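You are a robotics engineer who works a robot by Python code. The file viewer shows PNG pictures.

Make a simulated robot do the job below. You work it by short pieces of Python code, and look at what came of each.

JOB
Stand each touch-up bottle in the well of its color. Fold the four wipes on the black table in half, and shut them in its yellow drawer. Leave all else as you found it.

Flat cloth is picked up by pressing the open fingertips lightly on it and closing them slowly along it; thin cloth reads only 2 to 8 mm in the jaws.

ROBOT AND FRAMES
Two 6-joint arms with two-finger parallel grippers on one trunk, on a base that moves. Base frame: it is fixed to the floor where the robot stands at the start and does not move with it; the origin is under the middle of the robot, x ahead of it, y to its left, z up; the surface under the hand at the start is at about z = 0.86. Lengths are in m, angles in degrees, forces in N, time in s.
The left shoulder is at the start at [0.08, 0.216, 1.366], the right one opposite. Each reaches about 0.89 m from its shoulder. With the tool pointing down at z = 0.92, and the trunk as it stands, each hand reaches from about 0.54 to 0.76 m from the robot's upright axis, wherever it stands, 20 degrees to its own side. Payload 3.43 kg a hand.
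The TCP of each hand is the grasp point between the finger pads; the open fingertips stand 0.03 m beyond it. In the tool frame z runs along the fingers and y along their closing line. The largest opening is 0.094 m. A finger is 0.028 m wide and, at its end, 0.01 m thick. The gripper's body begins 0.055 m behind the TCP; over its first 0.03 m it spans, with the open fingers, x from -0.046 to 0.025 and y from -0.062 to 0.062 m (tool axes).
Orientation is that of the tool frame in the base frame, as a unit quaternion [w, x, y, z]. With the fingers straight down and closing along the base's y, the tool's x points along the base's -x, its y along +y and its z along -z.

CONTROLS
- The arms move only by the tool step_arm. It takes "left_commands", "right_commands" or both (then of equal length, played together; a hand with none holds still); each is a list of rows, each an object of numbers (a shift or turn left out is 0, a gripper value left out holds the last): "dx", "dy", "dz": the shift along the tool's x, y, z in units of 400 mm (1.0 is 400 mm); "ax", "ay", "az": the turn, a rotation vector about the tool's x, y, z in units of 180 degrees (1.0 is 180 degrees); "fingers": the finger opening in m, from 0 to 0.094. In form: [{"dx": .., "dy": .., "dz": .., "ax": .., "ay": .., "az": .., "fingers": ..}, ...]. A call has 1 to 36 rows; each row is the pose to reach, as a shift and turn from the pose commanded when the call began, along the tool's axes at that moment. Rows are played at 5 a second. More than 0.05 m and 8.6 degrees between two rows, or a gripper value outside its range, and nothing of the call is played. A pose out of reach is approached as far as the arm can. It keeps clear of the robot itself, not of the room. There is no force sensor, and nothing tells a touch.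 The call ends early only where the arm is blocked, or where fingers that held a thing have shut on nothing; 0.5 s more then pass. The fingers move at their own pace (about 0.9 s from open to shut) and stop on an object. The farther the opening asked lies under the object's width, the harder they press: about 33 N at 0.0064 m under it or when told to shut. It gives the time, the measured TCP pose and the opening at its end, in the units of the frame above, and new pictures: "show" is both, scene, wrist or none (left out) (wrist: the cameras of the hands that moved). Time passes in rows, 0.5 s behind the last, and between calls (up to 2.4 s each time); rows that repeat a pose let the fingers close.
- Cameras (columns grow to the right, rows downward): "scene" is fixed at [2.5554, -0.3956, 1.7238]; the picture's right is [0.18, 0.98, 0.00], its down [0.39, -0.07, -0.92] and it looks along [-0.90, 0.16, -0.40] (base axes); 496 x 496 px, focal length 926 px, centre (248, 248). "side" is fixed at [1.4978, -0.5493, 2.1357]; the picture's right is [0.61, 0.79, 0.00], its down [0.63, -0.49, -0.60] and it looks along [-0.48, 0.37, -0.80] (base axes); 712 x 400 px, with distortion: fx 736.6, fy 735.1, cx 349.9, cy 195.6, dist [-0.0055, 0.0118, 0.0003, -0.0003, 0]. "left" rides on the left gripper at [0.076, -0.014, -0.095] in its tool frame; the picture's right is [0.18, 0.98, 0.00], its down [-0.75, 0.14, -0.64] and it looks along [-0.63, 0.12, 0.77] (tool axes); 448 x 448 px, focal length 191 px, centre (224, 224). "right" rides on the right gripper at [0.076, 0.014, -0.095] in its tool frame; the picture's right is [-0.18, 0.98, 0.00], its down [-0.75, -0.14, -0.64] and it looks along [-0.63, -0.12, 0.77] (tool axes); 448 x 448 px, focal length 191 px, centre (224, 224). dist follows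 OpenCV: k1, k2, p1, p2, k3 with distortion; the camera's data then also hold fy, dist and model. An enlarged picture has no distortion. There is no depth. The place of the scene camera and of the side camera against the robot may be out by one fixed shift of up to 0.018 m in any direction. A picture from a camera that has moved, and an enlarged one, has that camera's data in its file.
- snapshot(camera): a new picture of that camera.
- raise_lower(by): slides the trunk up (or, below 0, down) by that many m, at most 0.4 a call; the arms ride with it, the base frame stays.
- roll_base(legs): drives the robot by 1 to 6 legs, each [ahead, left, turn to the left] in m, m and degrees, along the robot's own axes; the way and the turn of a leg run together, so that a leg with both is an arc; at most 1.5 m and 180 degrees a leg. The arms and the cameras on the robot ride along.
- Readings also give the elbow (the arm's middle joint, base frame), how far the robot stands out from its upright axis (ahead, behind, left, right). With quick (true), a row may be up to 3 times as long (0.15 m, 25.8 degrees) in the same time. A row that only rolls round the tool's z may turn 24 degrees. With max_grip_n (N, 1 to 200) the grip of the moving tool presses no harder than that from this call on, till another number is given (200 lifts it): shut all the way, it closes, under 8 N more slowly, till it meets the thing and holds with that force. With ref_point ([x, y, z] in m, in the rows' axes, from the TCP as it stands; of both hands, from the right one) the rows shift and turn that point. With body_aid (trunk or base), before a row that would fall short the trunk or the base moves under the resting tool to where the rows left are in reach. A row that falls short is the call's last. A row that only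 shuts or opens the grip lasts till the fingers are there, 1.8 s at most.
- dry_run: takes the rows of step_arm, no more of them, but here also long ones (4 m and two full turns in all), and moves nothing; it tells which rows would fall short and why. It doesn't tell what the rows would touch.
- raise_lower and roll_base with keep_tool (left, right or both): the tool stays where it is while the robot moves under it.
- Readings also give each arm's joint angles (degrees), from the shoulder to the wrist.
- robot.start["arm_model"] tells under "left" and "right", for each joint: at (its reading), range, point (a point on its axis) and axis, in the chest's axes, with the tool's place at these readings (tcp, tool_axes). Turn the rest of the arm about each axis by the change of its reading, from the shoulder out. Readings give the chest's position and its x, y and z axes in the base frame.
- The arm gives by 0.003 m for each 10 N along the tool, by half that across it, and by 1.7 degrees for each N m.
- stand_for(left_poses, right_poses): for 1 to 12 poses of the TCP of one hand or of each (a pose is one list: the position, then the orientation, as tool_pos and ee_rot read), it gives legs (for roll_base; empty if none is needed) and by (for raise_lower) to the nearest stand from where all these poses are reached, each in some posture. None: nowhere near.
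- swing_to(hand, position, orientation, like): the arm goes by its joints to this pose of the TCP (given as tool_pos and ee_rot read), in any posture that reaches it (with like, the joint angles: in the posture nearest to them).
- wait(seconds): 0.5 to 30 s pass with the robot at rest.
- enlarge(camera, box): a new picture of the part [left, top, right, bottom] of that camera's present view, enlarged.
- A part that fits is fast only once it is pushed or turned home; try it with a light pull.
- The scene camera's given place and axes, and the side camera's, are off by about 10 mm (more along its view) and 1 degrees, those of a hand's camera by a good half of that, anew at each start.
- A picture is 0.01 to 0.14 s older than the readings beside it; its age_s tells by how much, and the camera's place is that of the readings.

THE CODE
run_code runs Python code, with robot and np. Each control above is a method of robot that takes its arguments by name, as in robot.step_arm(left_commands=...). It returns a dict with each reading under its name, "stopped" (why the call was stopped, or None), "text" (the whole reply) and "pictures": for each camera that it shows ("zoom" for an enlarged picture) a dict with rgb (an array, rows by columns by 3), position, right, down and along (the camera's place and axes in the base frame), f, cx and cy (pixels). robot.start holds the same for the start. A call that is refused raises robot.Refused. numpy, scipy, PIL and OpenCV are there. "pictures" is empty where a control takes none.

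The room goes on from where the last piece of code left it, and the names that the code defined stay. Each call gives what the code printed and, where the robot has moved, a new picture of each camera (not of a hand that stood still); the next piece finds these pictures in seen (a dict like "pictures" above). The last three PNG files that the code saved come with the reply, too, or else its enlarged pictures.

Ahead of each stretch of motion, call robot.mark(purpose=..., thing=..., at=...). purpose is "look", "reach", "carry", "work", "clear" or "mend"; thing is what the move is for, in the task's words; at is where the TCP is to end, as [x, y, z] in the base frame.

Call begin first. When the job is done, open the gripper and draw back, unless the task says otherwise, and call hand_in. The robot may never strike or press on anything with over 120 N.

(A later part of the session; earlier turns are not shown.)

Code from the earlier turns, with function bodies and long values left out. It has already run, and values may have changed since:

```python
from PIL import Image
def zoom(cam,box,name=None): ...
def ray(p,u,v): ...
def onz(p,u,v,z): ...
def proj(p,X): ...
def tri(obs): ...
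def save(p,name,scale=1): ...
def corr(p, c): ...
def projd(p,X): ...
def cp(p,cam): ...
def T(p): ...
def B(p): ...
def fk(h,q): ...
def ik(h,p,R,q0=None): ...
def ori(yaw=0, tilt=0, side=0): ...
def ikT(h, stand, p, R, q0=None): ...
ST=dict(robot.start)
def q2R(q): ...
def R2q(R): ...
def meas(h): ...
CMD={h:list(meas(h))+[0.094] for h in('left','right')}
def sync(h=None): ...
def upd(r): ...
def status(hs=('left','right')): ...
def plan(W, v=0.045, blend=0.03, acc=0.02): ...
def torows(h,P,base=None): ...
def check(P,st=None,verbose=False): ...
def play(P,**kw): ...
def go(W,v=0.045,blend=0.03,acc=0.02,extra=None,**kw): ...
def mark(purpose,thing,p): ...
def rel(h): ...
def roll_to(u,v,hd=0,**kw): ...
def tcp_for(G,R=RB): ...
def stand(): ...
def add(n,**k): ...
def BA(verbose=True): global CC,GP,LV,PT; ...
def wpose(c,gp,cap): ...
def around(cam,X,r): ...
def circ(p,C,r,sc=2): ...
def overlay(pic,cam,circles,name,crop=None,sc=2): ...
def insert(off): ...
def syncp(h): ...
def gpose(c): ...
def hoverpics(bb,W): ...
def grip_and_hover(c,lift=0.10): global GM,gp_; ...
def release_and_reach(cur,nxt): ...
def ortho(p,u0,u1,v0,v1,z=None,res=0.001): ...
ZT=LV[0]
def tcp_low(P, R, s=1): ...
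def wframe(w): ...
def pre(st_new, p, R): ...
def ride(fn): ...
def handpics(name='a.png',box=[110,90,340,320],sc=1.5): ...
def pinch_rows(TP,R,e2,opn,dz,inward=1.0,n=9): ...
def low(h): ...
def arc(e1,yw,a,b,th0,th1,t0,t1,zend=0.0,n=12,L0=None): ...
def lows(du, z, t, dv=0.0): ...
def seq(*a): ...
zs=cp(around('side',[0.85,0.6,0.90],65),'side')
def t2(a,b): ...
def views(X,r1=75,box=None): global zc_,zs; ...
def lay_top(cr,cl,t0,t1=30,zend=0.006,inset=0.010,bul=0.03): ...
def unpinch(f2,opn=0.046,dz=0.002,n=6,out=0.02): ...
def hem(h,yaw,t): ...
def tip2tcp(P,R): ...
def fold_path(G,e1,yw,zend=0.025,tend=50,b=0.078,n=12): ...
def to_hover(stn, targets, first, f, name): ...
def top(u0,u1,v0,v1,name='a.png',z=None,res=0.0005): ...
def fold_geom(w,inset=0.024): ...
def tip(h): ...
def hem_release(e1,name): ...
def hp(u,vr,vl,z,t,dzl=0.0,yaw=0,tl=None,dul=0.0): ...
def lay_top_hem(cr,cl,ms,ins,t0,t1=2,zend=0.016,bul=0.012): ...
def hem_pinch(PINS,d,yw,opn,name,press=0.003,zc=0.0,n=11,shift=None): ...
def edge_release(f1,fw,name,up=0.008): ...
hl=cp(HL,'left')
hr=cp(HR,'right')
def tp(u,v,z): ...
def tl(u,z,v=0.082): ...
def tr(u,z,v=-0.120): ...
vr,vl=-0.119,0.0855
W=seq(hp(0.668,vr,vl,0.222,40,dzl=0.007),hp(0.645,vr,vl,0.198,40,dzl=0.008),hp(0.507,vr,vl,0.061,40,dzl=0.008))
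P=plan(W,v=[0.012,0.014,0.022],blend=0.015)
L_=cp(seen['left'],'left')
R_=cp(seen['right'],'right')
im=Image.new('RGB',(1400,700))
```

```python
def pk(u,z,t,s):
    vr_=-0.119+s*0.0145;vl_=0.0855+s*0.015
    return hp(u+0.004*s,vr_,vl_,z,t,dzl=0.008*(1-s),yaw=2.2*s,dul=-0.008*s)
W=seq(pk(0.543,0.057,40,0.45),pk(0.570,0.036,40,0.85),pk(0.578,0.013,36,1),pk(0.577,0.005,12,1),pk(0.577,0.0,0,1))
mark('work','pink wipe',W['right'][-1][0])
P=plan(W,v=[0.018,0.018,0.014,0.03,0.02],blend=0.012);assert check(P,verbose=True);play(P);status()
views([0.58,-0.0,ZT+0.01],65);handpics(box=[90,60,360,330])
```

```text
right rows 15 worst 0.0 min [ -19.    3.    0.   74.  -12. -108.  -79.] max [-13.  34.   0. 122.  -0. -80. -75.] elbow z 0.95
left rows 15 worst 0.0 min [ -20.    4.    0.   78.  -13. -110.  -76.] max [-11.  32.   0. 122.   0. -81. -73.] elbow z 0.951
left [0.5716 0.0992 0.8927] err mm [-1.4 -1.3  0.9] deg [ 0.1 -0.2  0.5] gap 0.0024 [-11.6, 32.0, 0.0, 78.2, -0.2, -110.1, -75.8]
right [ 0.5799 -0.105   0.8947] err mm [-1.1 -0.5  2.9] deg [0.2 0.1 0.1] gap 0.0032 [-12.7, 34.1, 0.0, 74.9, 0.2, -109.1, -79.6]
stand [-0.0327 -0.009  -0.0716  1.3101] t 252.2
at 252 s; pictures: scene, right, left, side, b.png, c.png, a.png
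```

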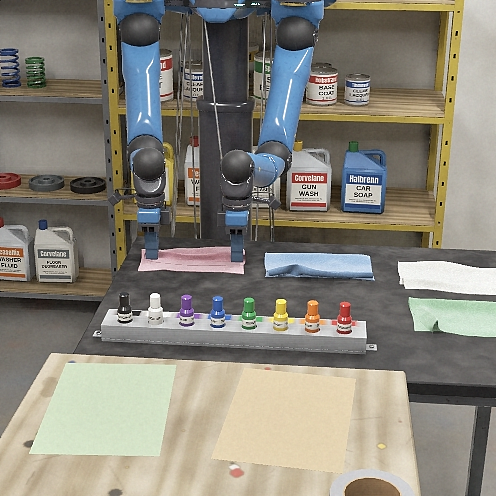

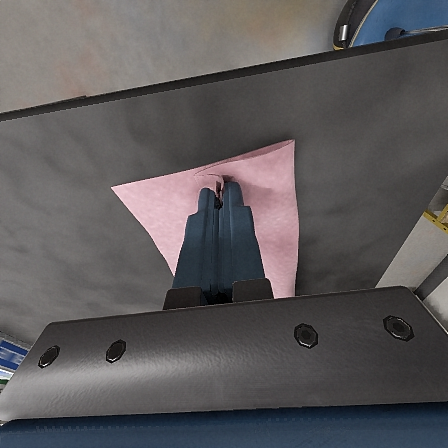

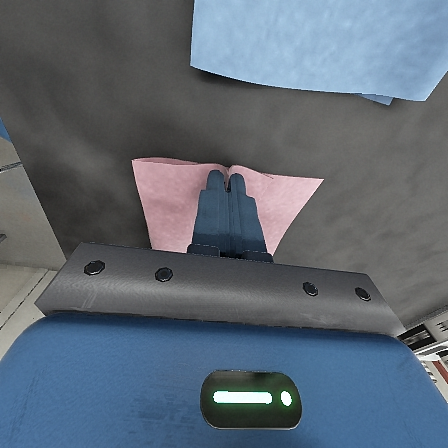

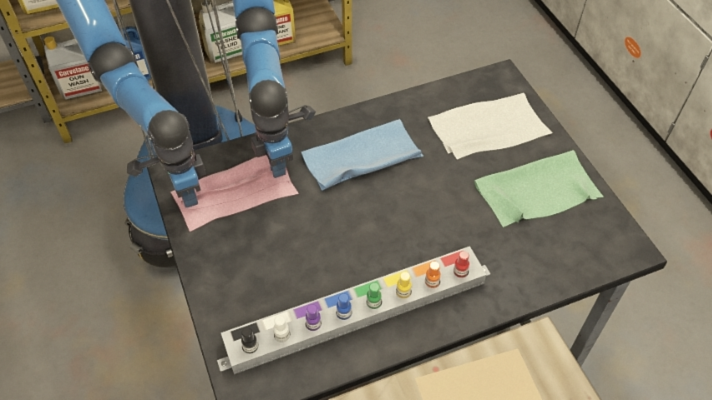

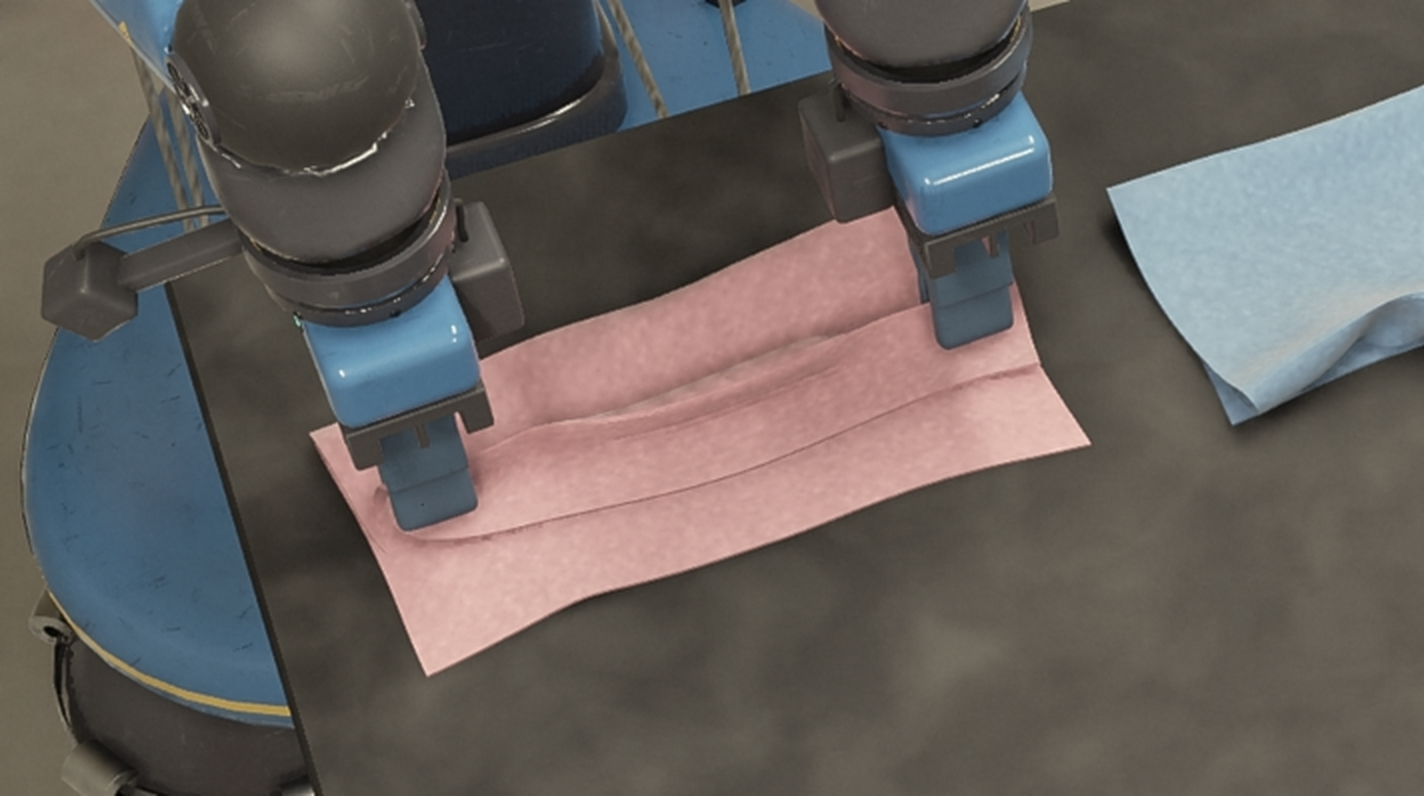

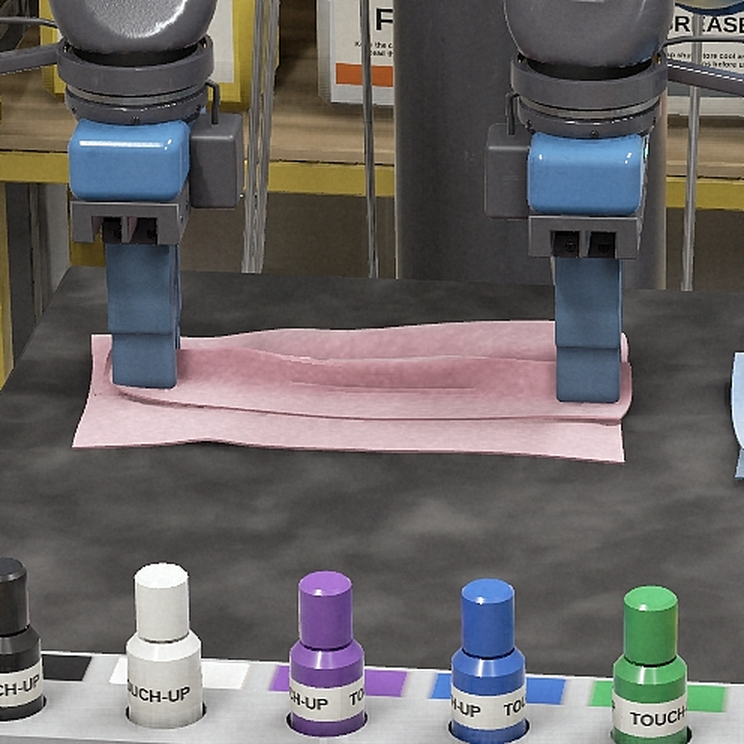

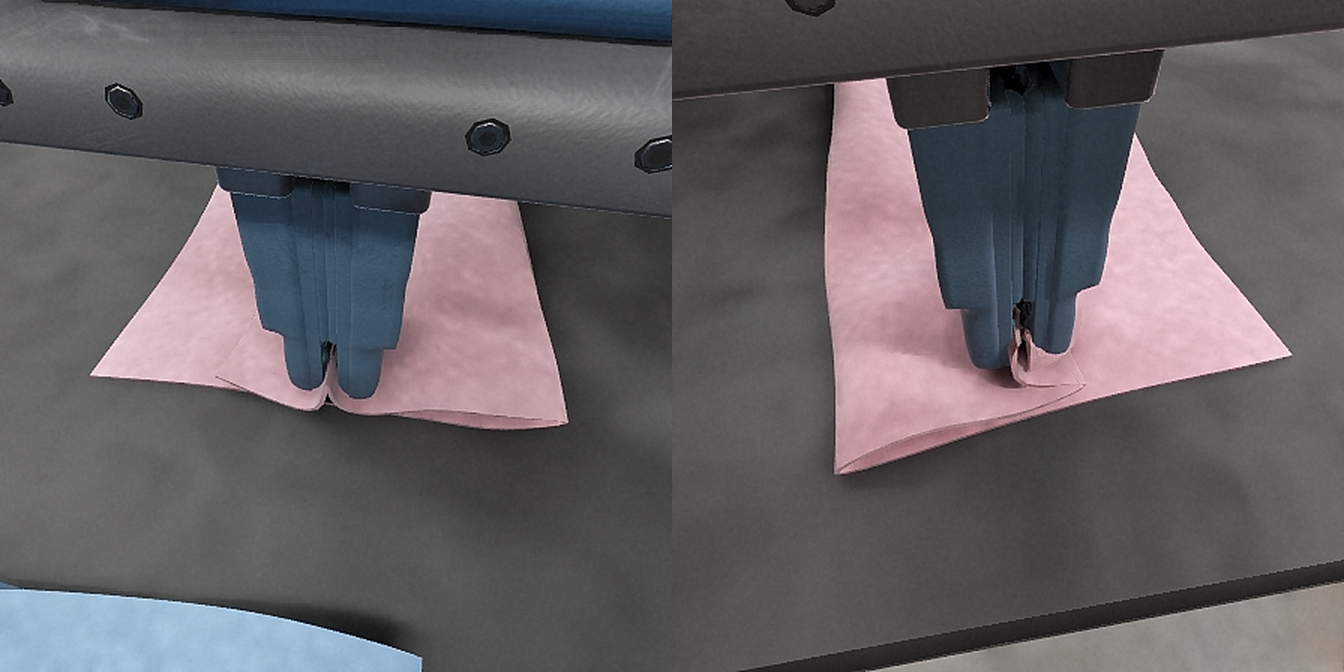

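```python
L_=cp(seen['left'],'left');R_=cp(seen['right'],'right')
print('left corner',T(onz(L_,324,180,ZT)),'crease',T(onz(L_,132,159,ZT+0.008)),'flap',T(onz(L_,273,180,ZT+0.003)))
print('right corner',T(onz(R_,111,187,ZT)),'crease',T(onz(R_,294,140,ZT+0.008)),'bulge',T(onz(R_,194,175,ZT+0.003)))
print('flap edge',[np.round(T(onz(zs,x/2,y/2,ZT+0.003)),3) for x,y in((410,538),(500,533),(700,483),(900,405),(1040,367))])
print('crease',t2((310,433),(92,335)),t2((640,303),(300,327)))
im=Image.new('RGB',(1400,700))
for i,(h,b) in enumerate((('right',[170,135,260,225]),('right',[200,110,310,220]))):
    im.paste(Image.fromarray(zoom(h,b)['rgb'].astype('uint8')).rotate(180).resize((700,700),Image.LANCZOS),(700*i,0))
im.save('a.png')
views([0.58,-0.10,ZT+0.01],34)
```

```text
left corner [0.6415 0.1213 0.8618] crease [0.5094 0.1102 0.8698] flap [0.6039 0.1143 0.8648]
right corner [ 0.6511 -0.1258  0.8618] crease [ 0.5368 -0.1404  0.8698] bulge [ 0.5947 -0.127   0.8648]
flap edge [array([ 0.595, -0.117,  0.865]), array([ 0.605, -0.087,  0.865]), array([ 0.61 , -0.015,  0.865]), array([0.603, 0.062, 0.865]), array([0.605, 0.115, 0.865])]
crease (array([ 0.5383, -0.1387,  0.0064]), array([0.0001, 0.0001])) (array([ 0.5468, -0.0262,  0.0242]), array([0.0133, 0.0133]))
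at 252 s; pictures: a.png, b.png, c.png
```

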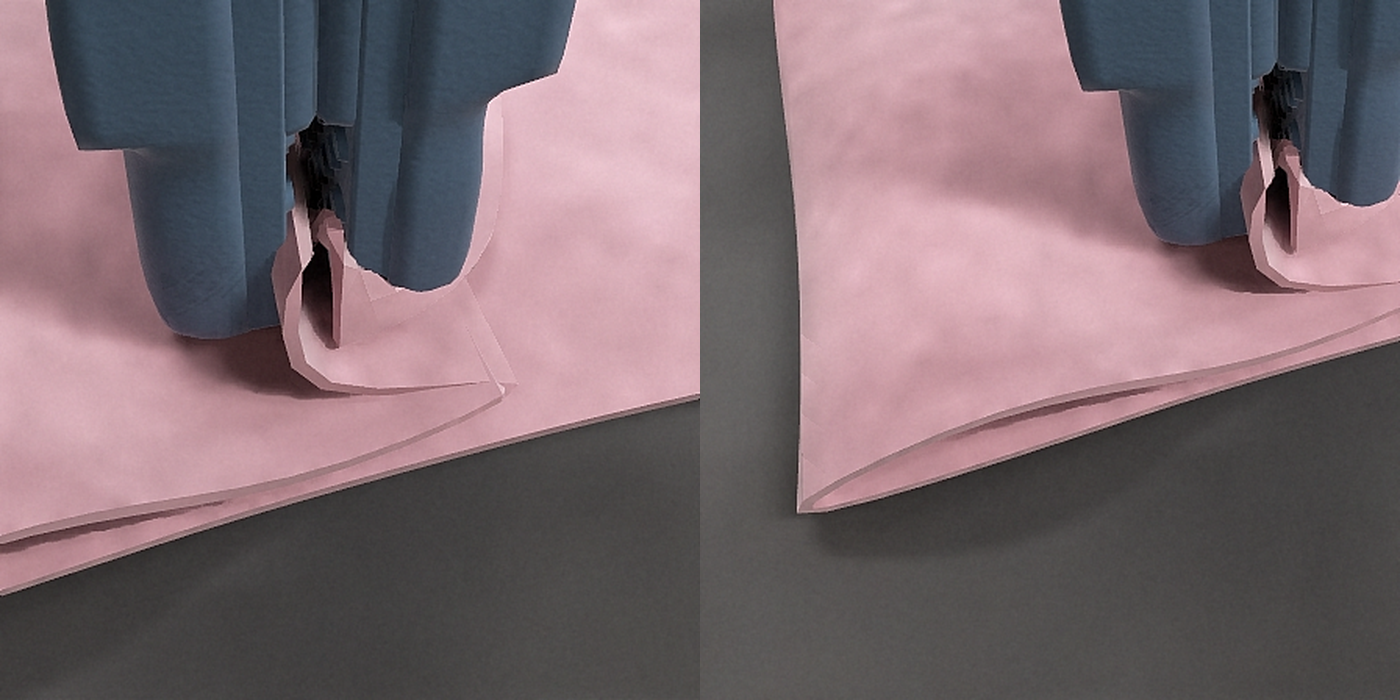

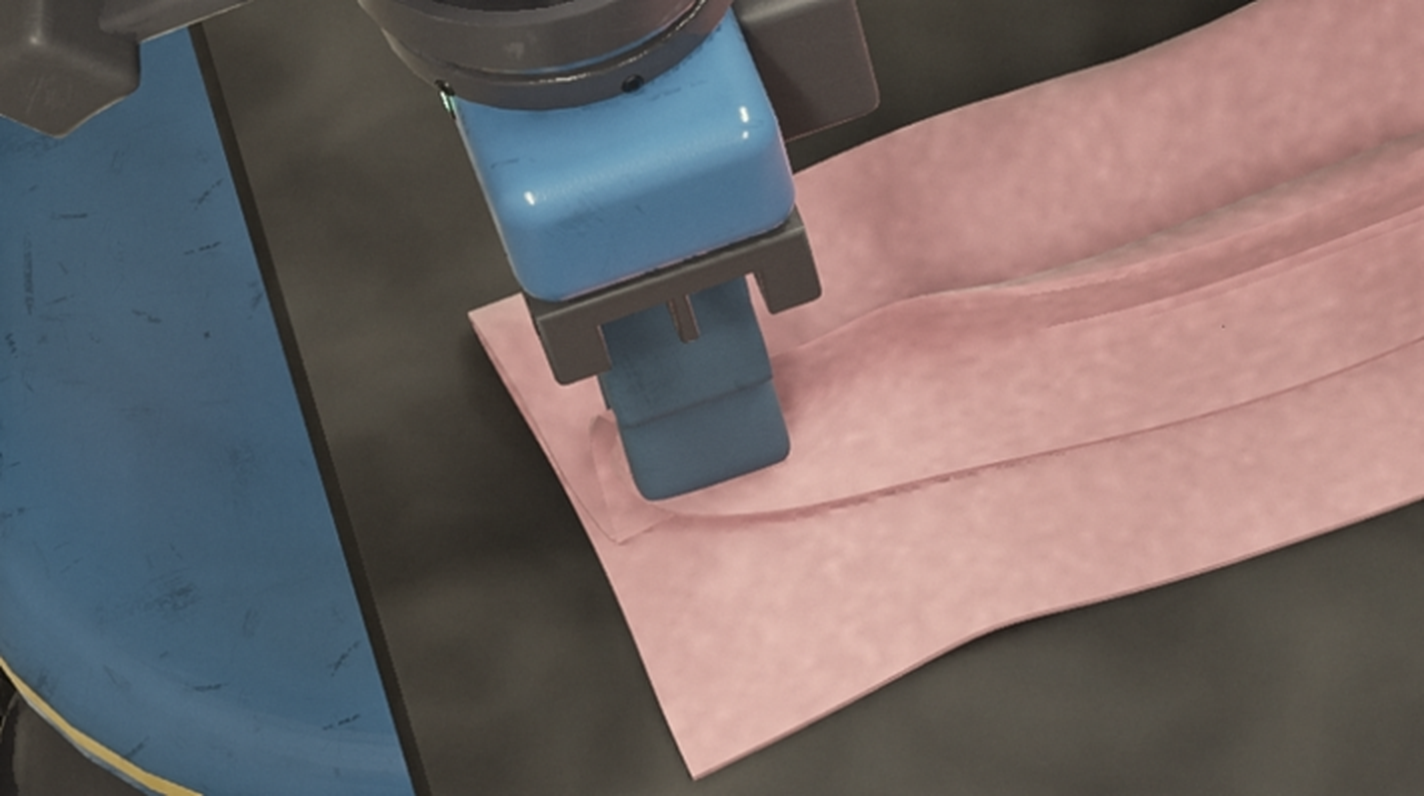

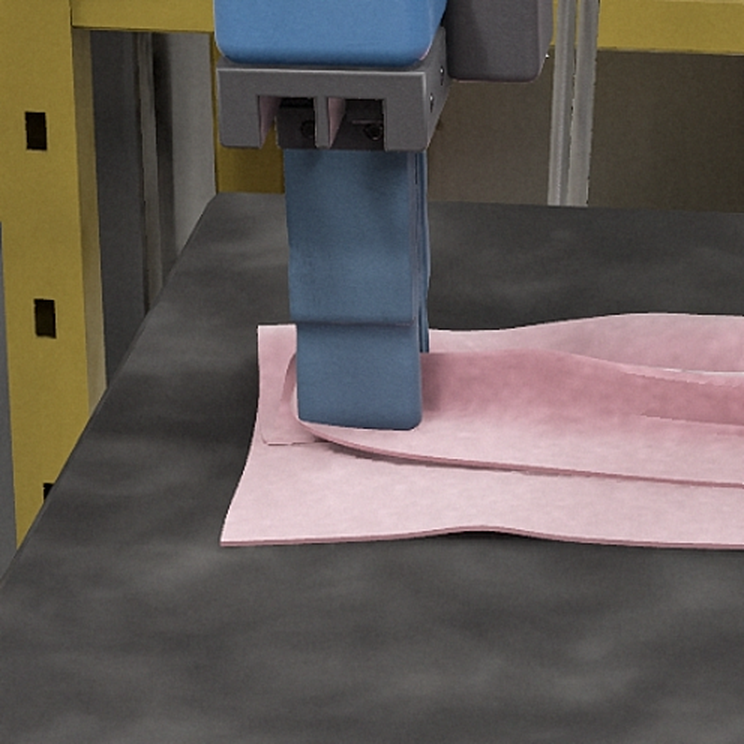

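```python
def pk2(u,z,t,dv=0.0): return hp(u,-0.1045+dv,0.1005+dv,z,t,yaw=2.2,dul=-0.007)
W=seq(pk2(0.570,0.045,14,-0.001),pk2(0.532,0.088,30,-0.008),pk2(0.492,0.072,36,-0.014),pk2(0.492,0.050,36,-0.014),pk2(0.534,0.050,36,-0.008),pk2(0.560,0.028,36,-0.002),pk2(0.567,0.013,34),pk2(0.567,0.005,12),pk2(0.567,0.001,0))
mark('mend','pink wipe',W['right'][-1][0])
P=plan(W,v=[0.025,0.025,0.02,0.014,0.016,0.016,0.012,0.03,0.02],blend=0.010);assert check(P,verbose=True);play(P);status()
views([0.58,-0.0,ZT+0.01],65);handpics(box=[90,60,360,330])
```

```text
right rows 26 worst 0.0 min [ -18.    2.    0.   78.   -9. -110.  -79.] max [-13.  33.   0. 126.  -0. -84. -77.] elbow z 0.949
left rows 26 worst 0.0 min [ -23.    2.    0.   81.  -14. -111.  -76.] max [-12.  31.   0. 126.   0. -85. -70.] elbow z 0.949
left [0.5589 0.0995 0.8931] err mm [-1.1 -1.   0.3] deg [-0.2 -0.1  0.7] gap 0.0024 [-11.6, 30.0, 0.0, 81.8, 0.3, -111.6, -75.3]
right [ 0.5656 -0.1051  0.895 ] err mm [-1.4 -0.6  2.2] deg [0.1 0.2 0.3] gap 0.0032 [-13.0, 31.8, 0.0, 79.0, 0.2, -111.0, -79.4]
stand [-0.0327 -0.0091 -0.0716  1.3101] t 257.8
at 258 s; pictures: scene, right, left, side, b.png, c.png, a.png
```

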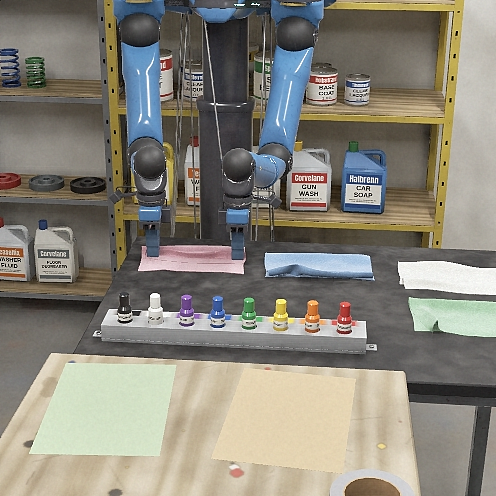

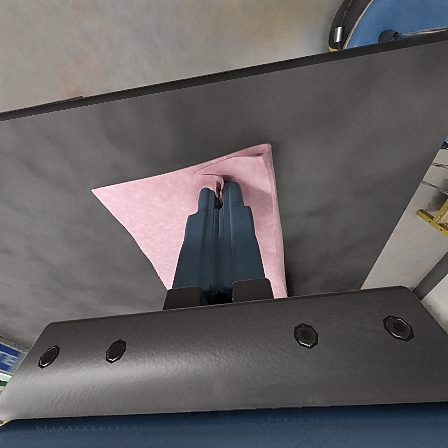

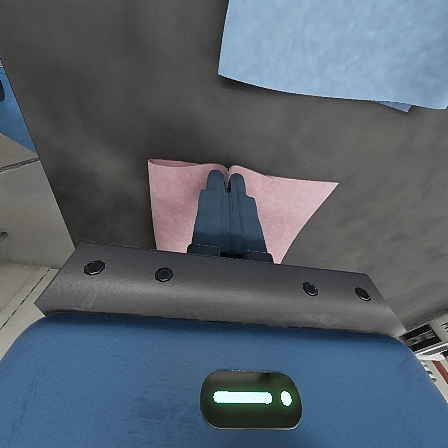

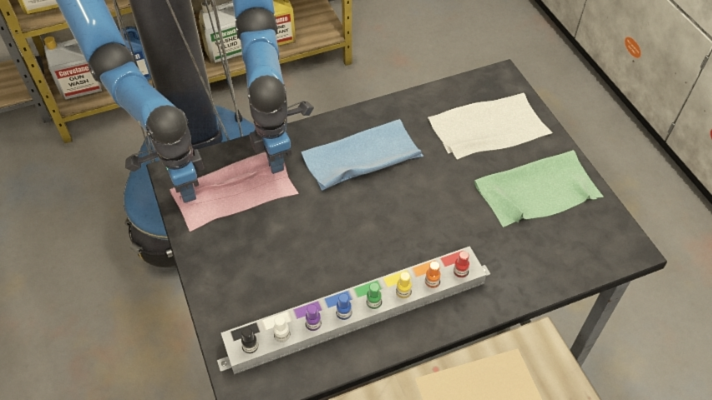

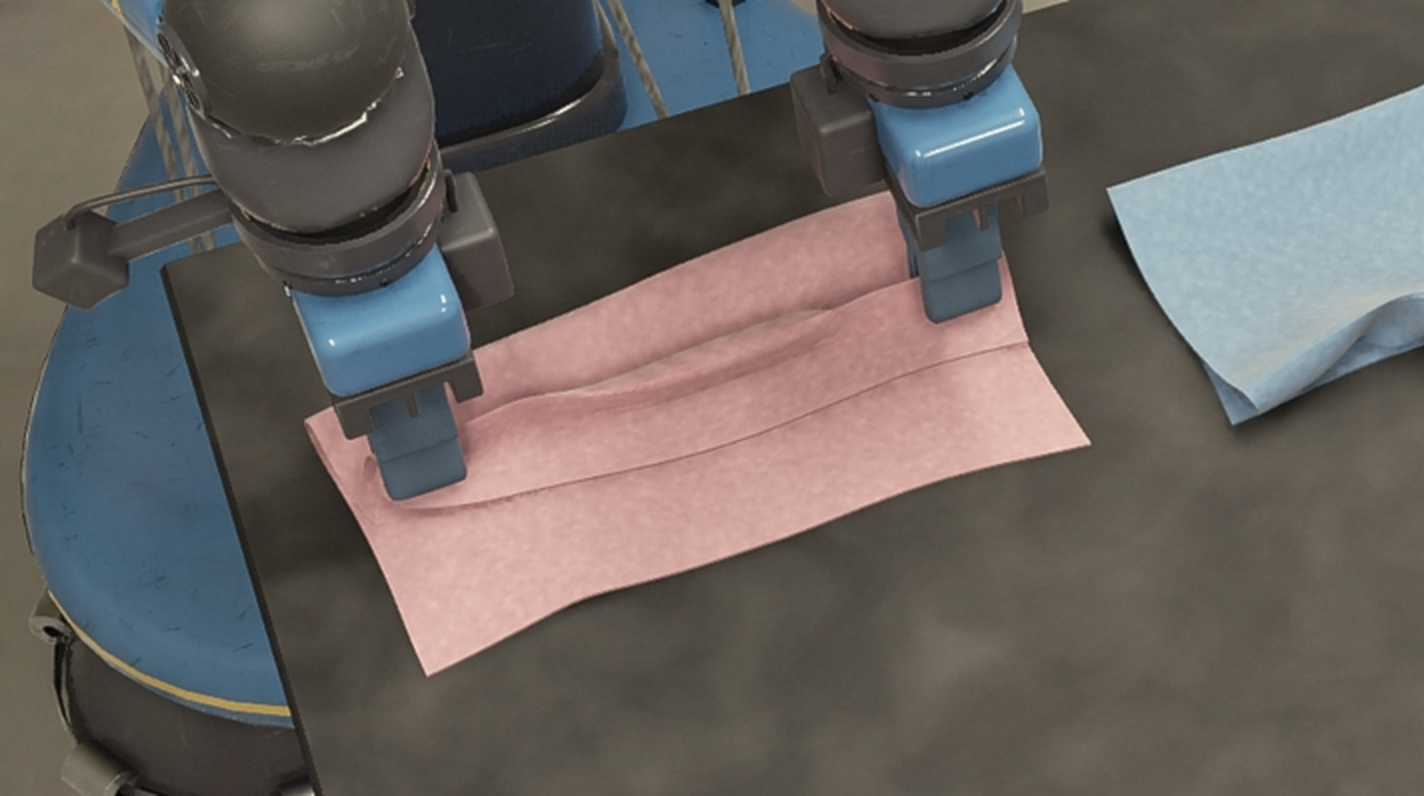

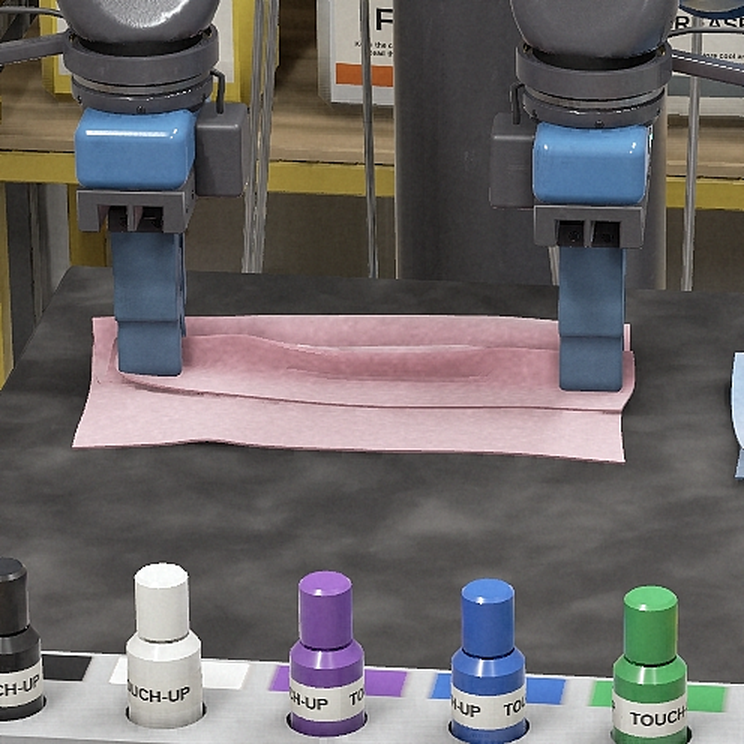

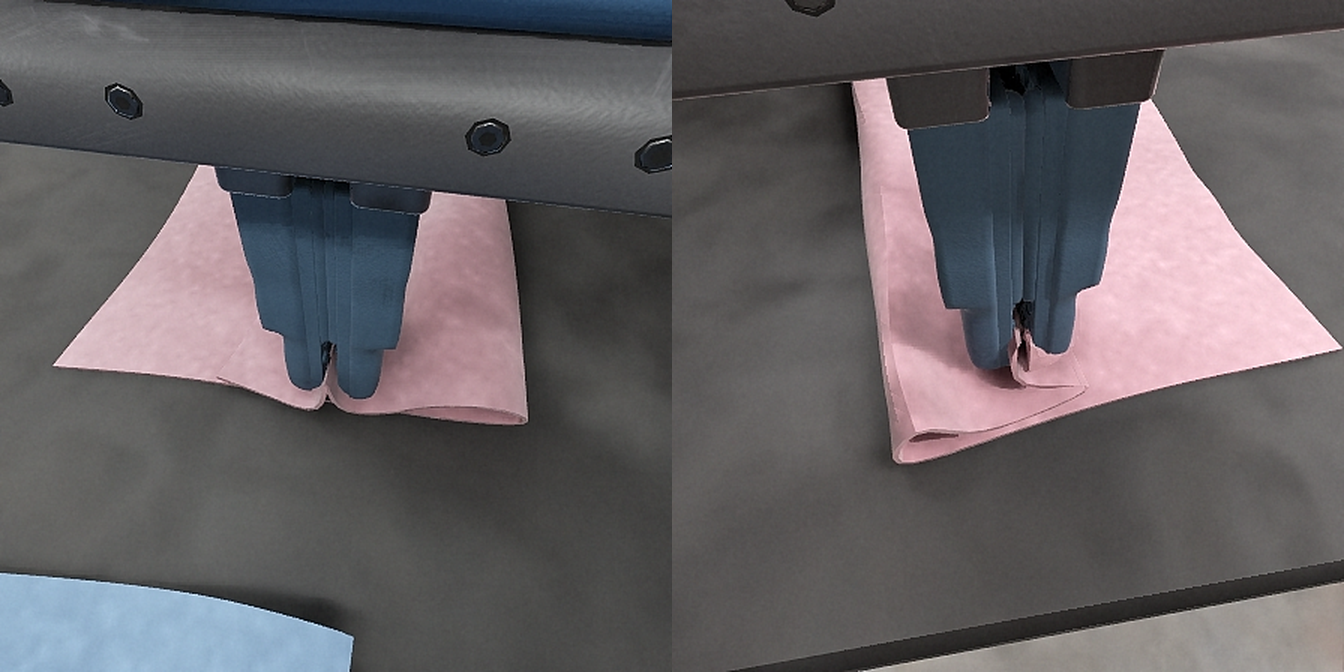

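```python
Rr=CMD['right'][1];Rl=CMD['left'][1]
f1=np.array([np.cos(np.radians(2.2)),np.sin(np.radians(2.2)),0])
def tpr(u,z): return tip2tcp([u,-0.1045+(u-0.567)*0.1,ZT+z],Rr)
def tpl(u,z): return tip2tcp([u,0.1005+(u-0.56)*0.1,ZT+z],Rl)
Rw=[(tpr(u,z),0.0) for u,z in((0.568,0.012),(0.578,0.021),(0.591,0.017),(0.599,0.008),(0.600,0.0))]
Lr=[(tpl(u,z),0.0) for u,z in((0.560,0.004),(0.563,0.007),(0.567,0.007),(0.570,0.004),(0.571,-0.001))]
for t in np.linspace(0,1,8)[1:]:
    Rw.append((tpr(0.600+0.022*t,0.0),0.003+0.046*t));Lr.append((tpl(0.571+0.019*t,-0.001),0.003+0.039*t))
for du,z in((0,0.001),(0.001,0.012),(0.0,0.035)):
    Rw.append((tpr(0.622+du,z),0.049));Lr.append((tpl(0.590+du,z),0.042))
P={'left':[(p,Rl,f) for p,f in Lr],'right':[(p,Rr,f) for p,f in Rw]}
assert check(P,verbose=True)
mark('work','pink wipe',Rw[-1][0]);play(P);status()
views([0.58,-0.0,ZT+0.01],65);handpics(box=[60,40,400,380])
```

```text
left rows 15 worst 0.0 min [ -12.   30.    0.   73.    0. -113.  -77.] max [ -11.   37.    0.   82.    0. -108.  -76.] elbow z 1.016
right rows 15 worst 0.0 min [ -13.   33.    0.   60.   -0. -112.  -80.] max [ -12.   43.    0.   79.   -0. -102.  -79.] elbow z 1.025
left [0.5885 0.103  0.9272] err mm [-1.5 -0.5  0.4] deg [ 0.  -0.2  0.6] gap 0.0418 [-10.8, 36.2, 0.0, 77.3, 0.0, -113.3, -76.4]
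right [ 0.6205 -0.1004  0.9272] err mm [-1.5 -1.4  0.4] deg [0.2 0.1 0.2] gap 0.0491 [-12.2, 42.8, 0.0, 65.2, 0.2, -108.1, -80.1]
stand [-0.0325 -0.0092 -0.0716  1.31  ] t 261.2
at 261 s; pictures: scene, right, left, side, b.png, c.png, a.png
```

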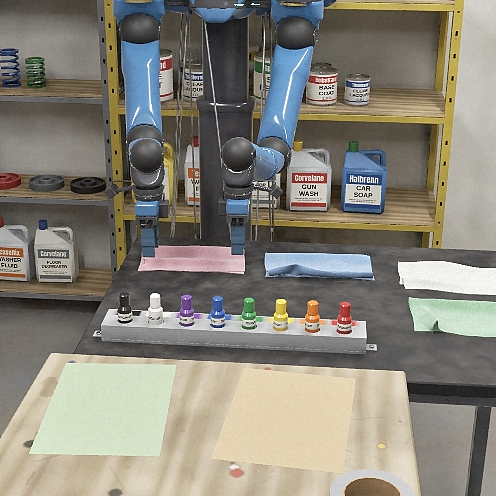

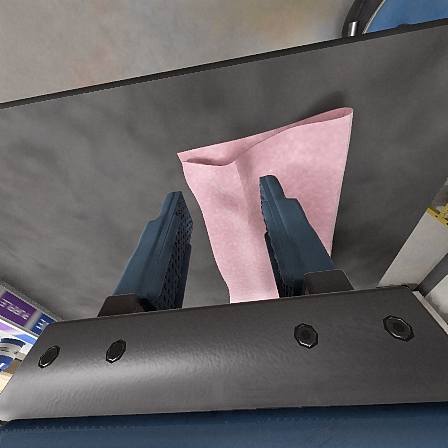

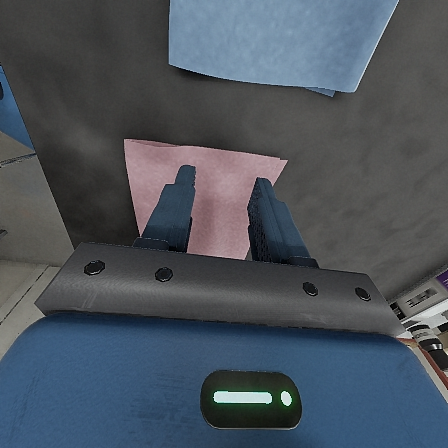

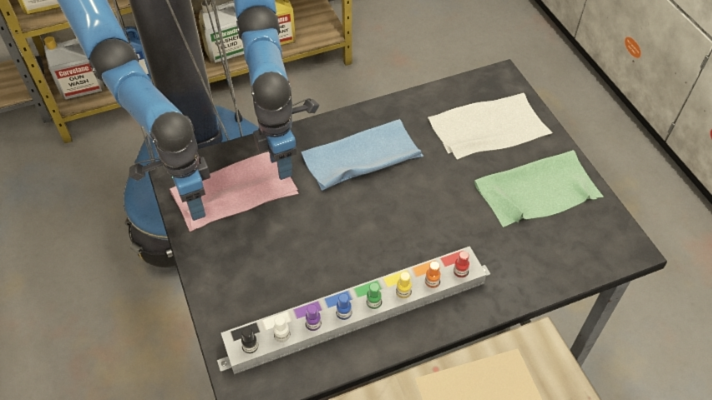

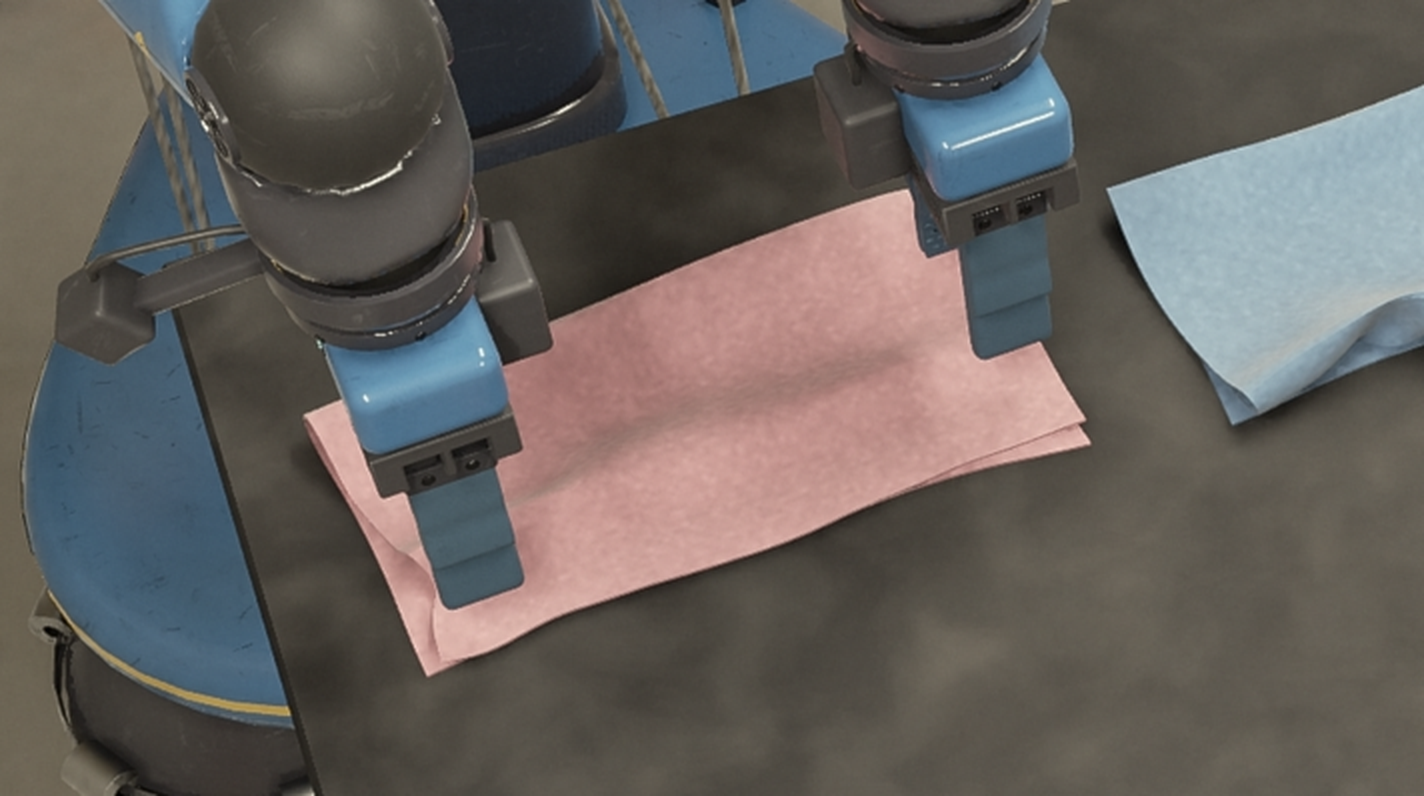

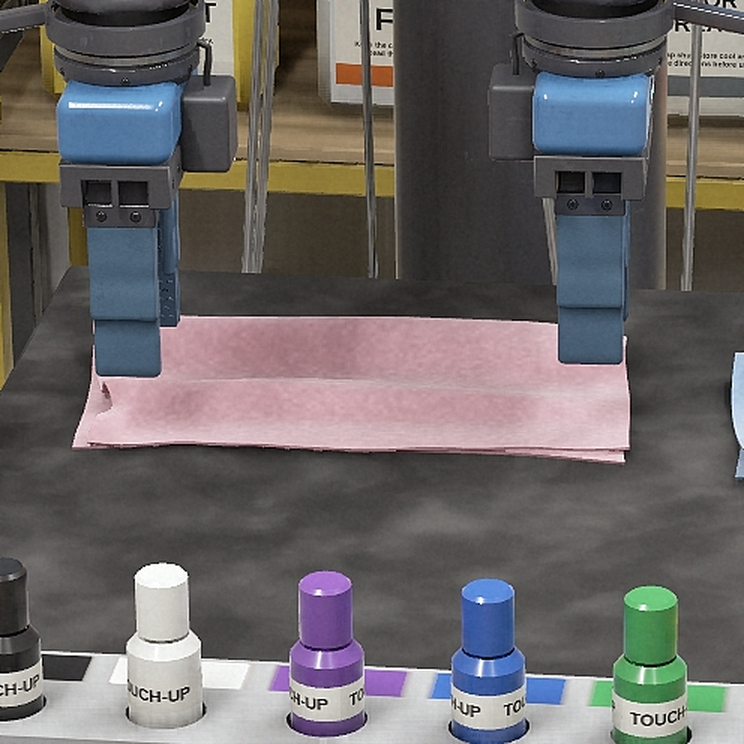

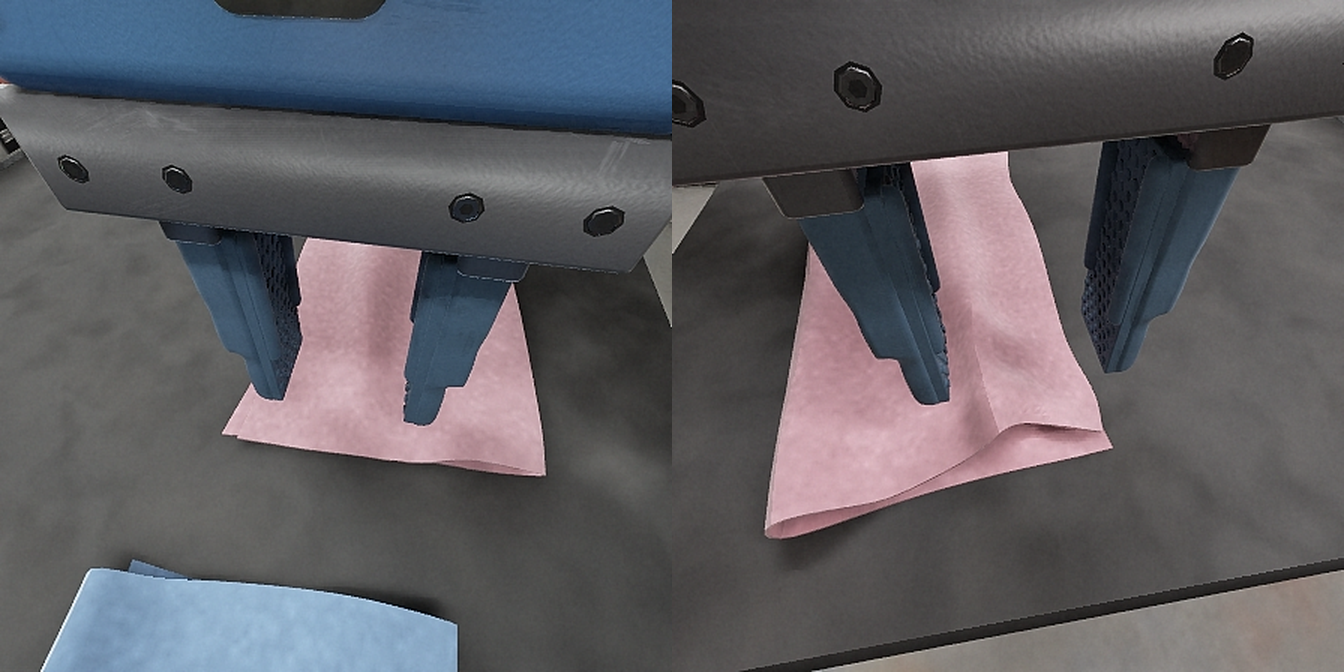

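```python
q0={h:ST[h+'_joint angles'] for h in('left','right')}
def rep(h,stn,P_,R,tipp=True):
    q,e=ikT(h,stn,tip2tcp(P_,R) if tipp else P_,R,q0[h]);el=fk(h,q)[2][3]
    return '%s e%.0f el(%.2f,%.2f)'%(q[[0,1,3,4,5,6]].round(0).astype(int),e,el[0],el[2]+stn[3])
for cz in(1.31,1.38,1.44):
    print('chest',cz);stn=(-0.10,-0.009,0,cz)
    for u,t in((0.404,30),(0.30,20),(0.20,8),(0.12,0)): print('  handle',u,t,rep('left',stn,[u,0.2975,0.785],hem('left',0,t)))
    for nm,u,z,t in(('crease',0.52,ZT+0.01,45),('hang',0.55,ZT+0.16,45),('hang2',0.38,ZT+0.16,35),('hang3',0.38,0.88,30),('lay',0.26,0.76,25),('lay',0.21,0.77,25)):
        print('  ',nm,u,t,rep('left',stn,[u,0.09,z],hem('left',0,t)))
    print('   green',rep('left',(-0.02,0,0,cz),[0.77,0.1,ZT+0.01],hem('left',0,45)))
```

```text
chest 1.31
  handle 0.404 30 [  16   -5  110    8  -75 -107] e0 el(0.08,0.95)
  handle 0.3 20 [  21  -15  122    7  -88 -110] e0 el(0.03,0.95)
  handle 0.2 8 [  26  -23  130    4  -99 -115] e0 el(-0.02,0.96)
  handle 0.12 0 [  33  -30  134    0 -104 -123] e0 el(-0.05,0.98)
   crease 0.52 45 [-17   7 104 -13 -68 -73] e0 el(0.16,0.96)
   hang 0.55 45 [-16  22 113 -11 -91 -79] e0 el(0.24,0.99)
   hang2 0.38 35 [ -24    9  140  -15 -115  -77] e3 el(0.17,0.96)
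   hang3 0.38 30 [-22  -3 125 -11 -94 -71] e0 el(0.10,0.95)
   lay 0.26 25 [-33 -22 121 -14 -78 -57] e0 el(-0.01,0.96)
   lay 0.21 25 [-42 -29 127 -17 -79 -48] e0 el(-0.03,0.98)
   green [-12  35  63 -11 -54 -75] e0 el(0.31,1.03)
chest 1.38
  handle 0.404 30 [  16   -6   97    9  -63 -109] e0 el(0.08,1.02)
  handle 0.3 20 [  21  -16  110    7  -75 -111] e0 el(0.02,1.02)
  handle 0.2 8 [  26  -24  117    3  -87 -116] e0 el(-0.02,1.03)
  handle 0.12 0 [  33  -30  122    0  -91 -123] e0 el(-0.05,1.05)
   crease 0.52 45 [-17   6  94 -15 -56 -69] e0 el(0.15,1.02)
   hang 0.55 45 [-16  16 108 -11 -80 -76] e0 el(0.21,1.04)
   hang2 0.38 35 [ -24    0  134  -14 -102  -73] e0 el(0.11,1.02)
   hang3 0.38 30 [-22  -7 116 -11 -81 -69] e0 el(0.07,1.02)
   lay 0.26 25 [-33 -22 108 -15 -66 -54] e0 el(-0.00,1.03)
   lay 0.21 25 [-42 -28 114 -18 -68 -44] e0 el(-0.02,1.04)
   green [-12  36  47 -13 -40 -71] e0 el(0.32,1.11)
chest 1.44
  handle 0.404 30 [  16   -4   85   10  -52 -111] e0 el(0.09,1.08)
  handle 0.3 20 [  21  -14   98    8  -65 -113] e0 el(0.03,1.08)
  handle 0.2 8 [  26  -22  106    4  -76 -116] e0 el(-0.01,1.09)
  handle 0.12 0 [  33  -29  110    0  -81 -123] e0 el(-0.04,1.10)
   crease 0.52 45 [-17   6  82 -17 -46 -66] e0 el(0.15,1.08)
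   hang 0.55 45 [-16  13 101 -12 -70 -74] e0 el(0.19,1.09)
   hang2 0.38 35 [-24  -6 128 -13 -90 -70] e0 el(0.08,1.08)
   hang3 0.38 30 [-22  -8 106 -12 -70 -66] e0 el(0.07,1.08)
   lay 0.26 25 [-33 -19  95 -16 -56 -50] e0 el(0.01,1.09)
   lay 0.21 25 [-42 -26 101 -19 -58 -41] e0 el(-0.01,1.10)
   green [-12  48  12 -28 -18 -55] e2 el(0.37,1.23)
at 261 s; pictures: none, as the robot has not moved
```

```python
mark('clear','pink wipe',CMD['right'][0]+[0,0,0.06])
ride(lambda:upd(robot.raise_lower(by=0.06)))
HB=np.array([0.4045,0.2975,0.7985])
Rh=hem('left',0,30)
mark('reach','yellow drawer',tip2tcp(HB-Rh[:,2]*0.06,Rh))
ride(lambda:roll_to(-0.10,-0.009,0));status()
R1=hem('left',0,16)
W={'left':[(tip2tcp([0.385,0.26,ZT+0.075],R1),R1,0.036),(tip2tcp(HB-Rh[:,2]*0.06,Rh),Rh,0.032)]}
P=plan(W,v=[0.045,0.03],blend=0.04);assert check(P,verbose=True);play(P);status()
p=robot.snapshot(camera='left')['pictures']['left'];Image.fromarray(p['rgb'].astype('uint8')).rotate(180).resize((1000,1000),Image.LANCZOS).save('a.png')
```

```text
left [0.5155 0.1017 0.9888] err mm [-0.3 -0.7  2.6] deg [ 0.  -0.3  0.6] gap 0.0418 [-10.8, 36.3, 0.0, 77.3, 0.0, -113.4, -76.4]
right [ 0.5466 -0.101   0.9891] err mm [-0.8 -0.9  2.9] deg [ 0.2 -0.1  0.2] gap 0.0491 [-12.3, 42.8, 0.0, 65.3, 0.2, -108.2, -80.1]
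stand [-0.1069 -0.0091 -0.1786  1.3694] t 264.1
left rows 10 worst 0.0 min [ -10.   -9.    0.   80.   -1. -115. -108.] max [ 18.  34.   0. 119.   9. -77. -78.] elbow z 1.005
left [0.36   0.2957 0.8772] err mm [ 0.5 -1.8  0.8] deg [-0.1 -0.   0.5] gap 0.0329 [17.8, -9.3, 0.0, 114.8, 8.8, -76.7, -106.9]
right [ 0.5495 -0.101   0.987 ] err mm [ 2.1 -0.9  0.8] deg [0.2 0.1 0.2] gap 0.0491 [-12.3, 42.8, 0.0, 65.3, 0.2, -108.2, -80.1]
stand [-0.1031 -0.0091 -0.1786  1.3693] t 266.5
at 266 s; pictures: scene, right, left, side, a.png
```

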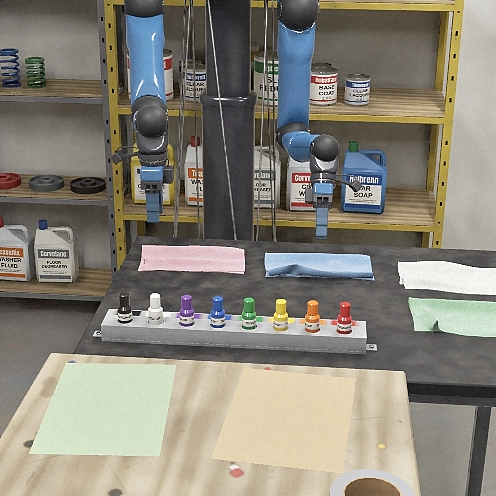

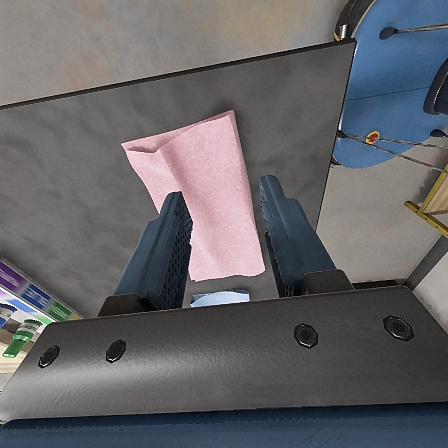

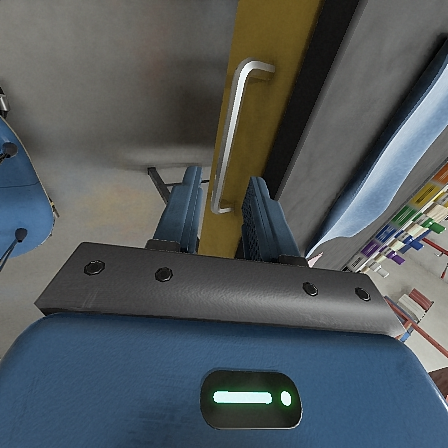

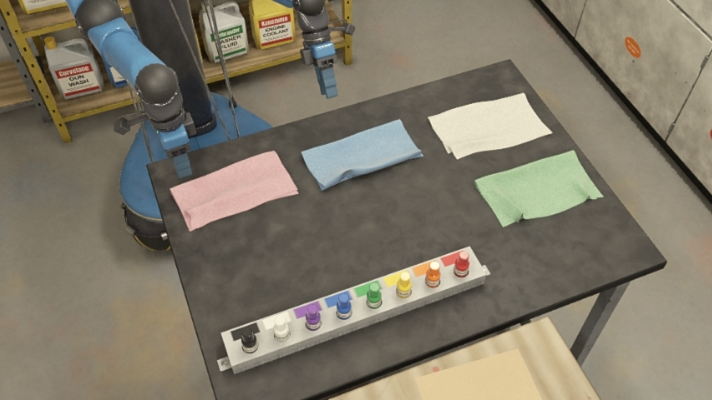

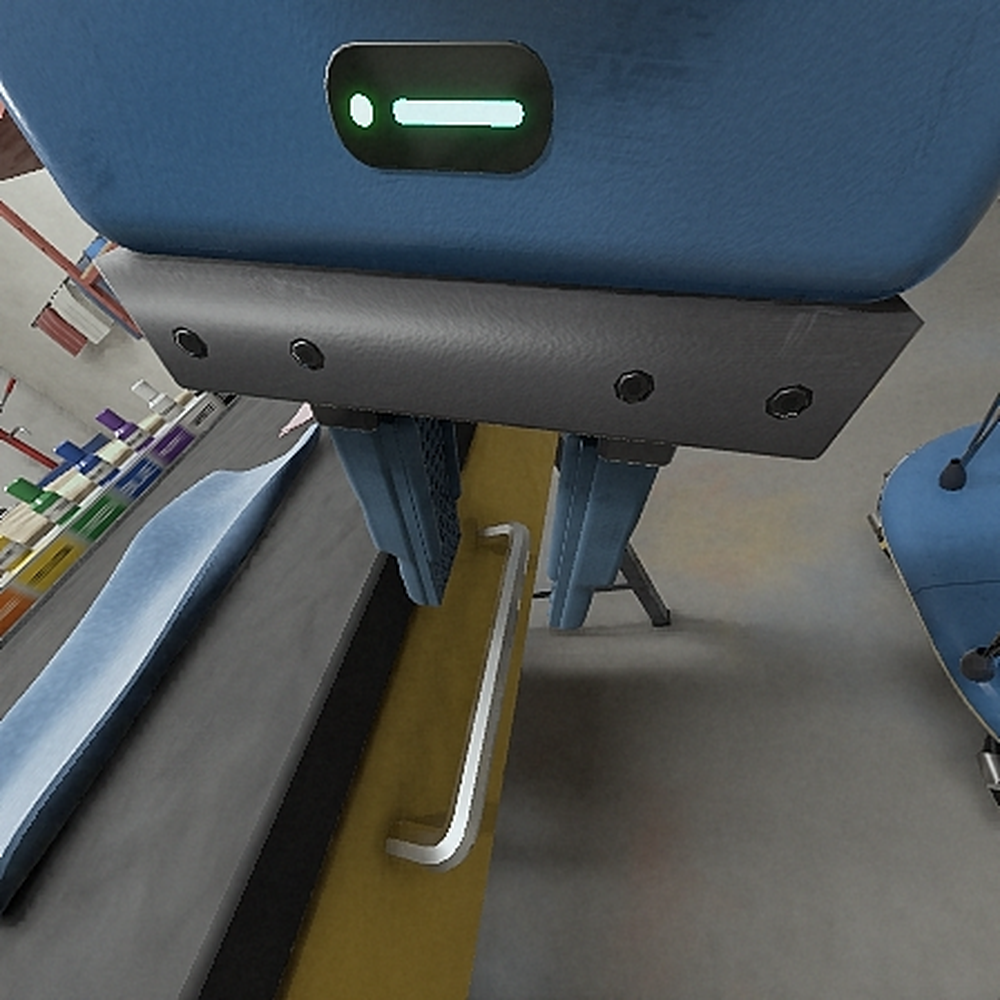

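```python
L2=cp(seen['left'],'left');k=448/700
for nm,a,b,c_ in(('left corner',(92,165),(342,632),(246,64)),('right corner',(338,665),(622,135),(215,210))):
    X,e=tri([(hl,a[0]*k,a[1]*k),(hr,b[0]*k,b[1]*k),(L2,*c_)]);print(nm,T(X),np.round(e,4))
print('leg base',T(onz(L2,274,69,0.7985)))
def onu(p,x,y,u):
    o,d=ray(p,x,y);o=T(o);d=T(d);return o+d*(u-o[0])/d[0]
def onv(p,x,y,v):
    o,d=ray(p,x,y);o=T(o);d=T(d);return o+d*(v-o[1])/d[1]
uf=T(onz(L2,274,69,0.7985))[0]
print('front bottom',onu(L2,237,0,uf),onu(L2,200,250,uf),'top seen',onu(L2,322,0,uf),'table edge low',onu(L2,322,0,0.436),'up',onu(L2,362,0,0.436))
z=zoom('left',[290,20,448,270]);LB=cp(z,'left');print(z['rgb'].shape);save(z,'a.png',2)
for x,y in((447,33),(400,103),(350,178),(312,248)): print(onu(L2,x,y,0.53)-[0,0,ZT])
```

```text
left corner [0.4084 0.3666 0.7983] [0.0006 0.0009 0.0011]
right corner [0.4074 0.2294 0.7993] [0.0002 0.0001 0.0002]
leg base [0.4376 0.3691 0.7985]
front bottom [0.4376 0.4103 0.7236] [0.4376 0.0715 0.7328] top seen [0.4376 0.4062 0.8239] table edge low [0.436  0.4058 0.8254] up [0.436  0.4047 0.8528]
(448, 448, 3)
[0.53   0.4119 0.002 ]
[0.53   0.3683 0.0023]
[0.53   0.2967 0.003 ]
[0.53   0.1931 0.0141]
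at 266 s; pictures: a.png
```

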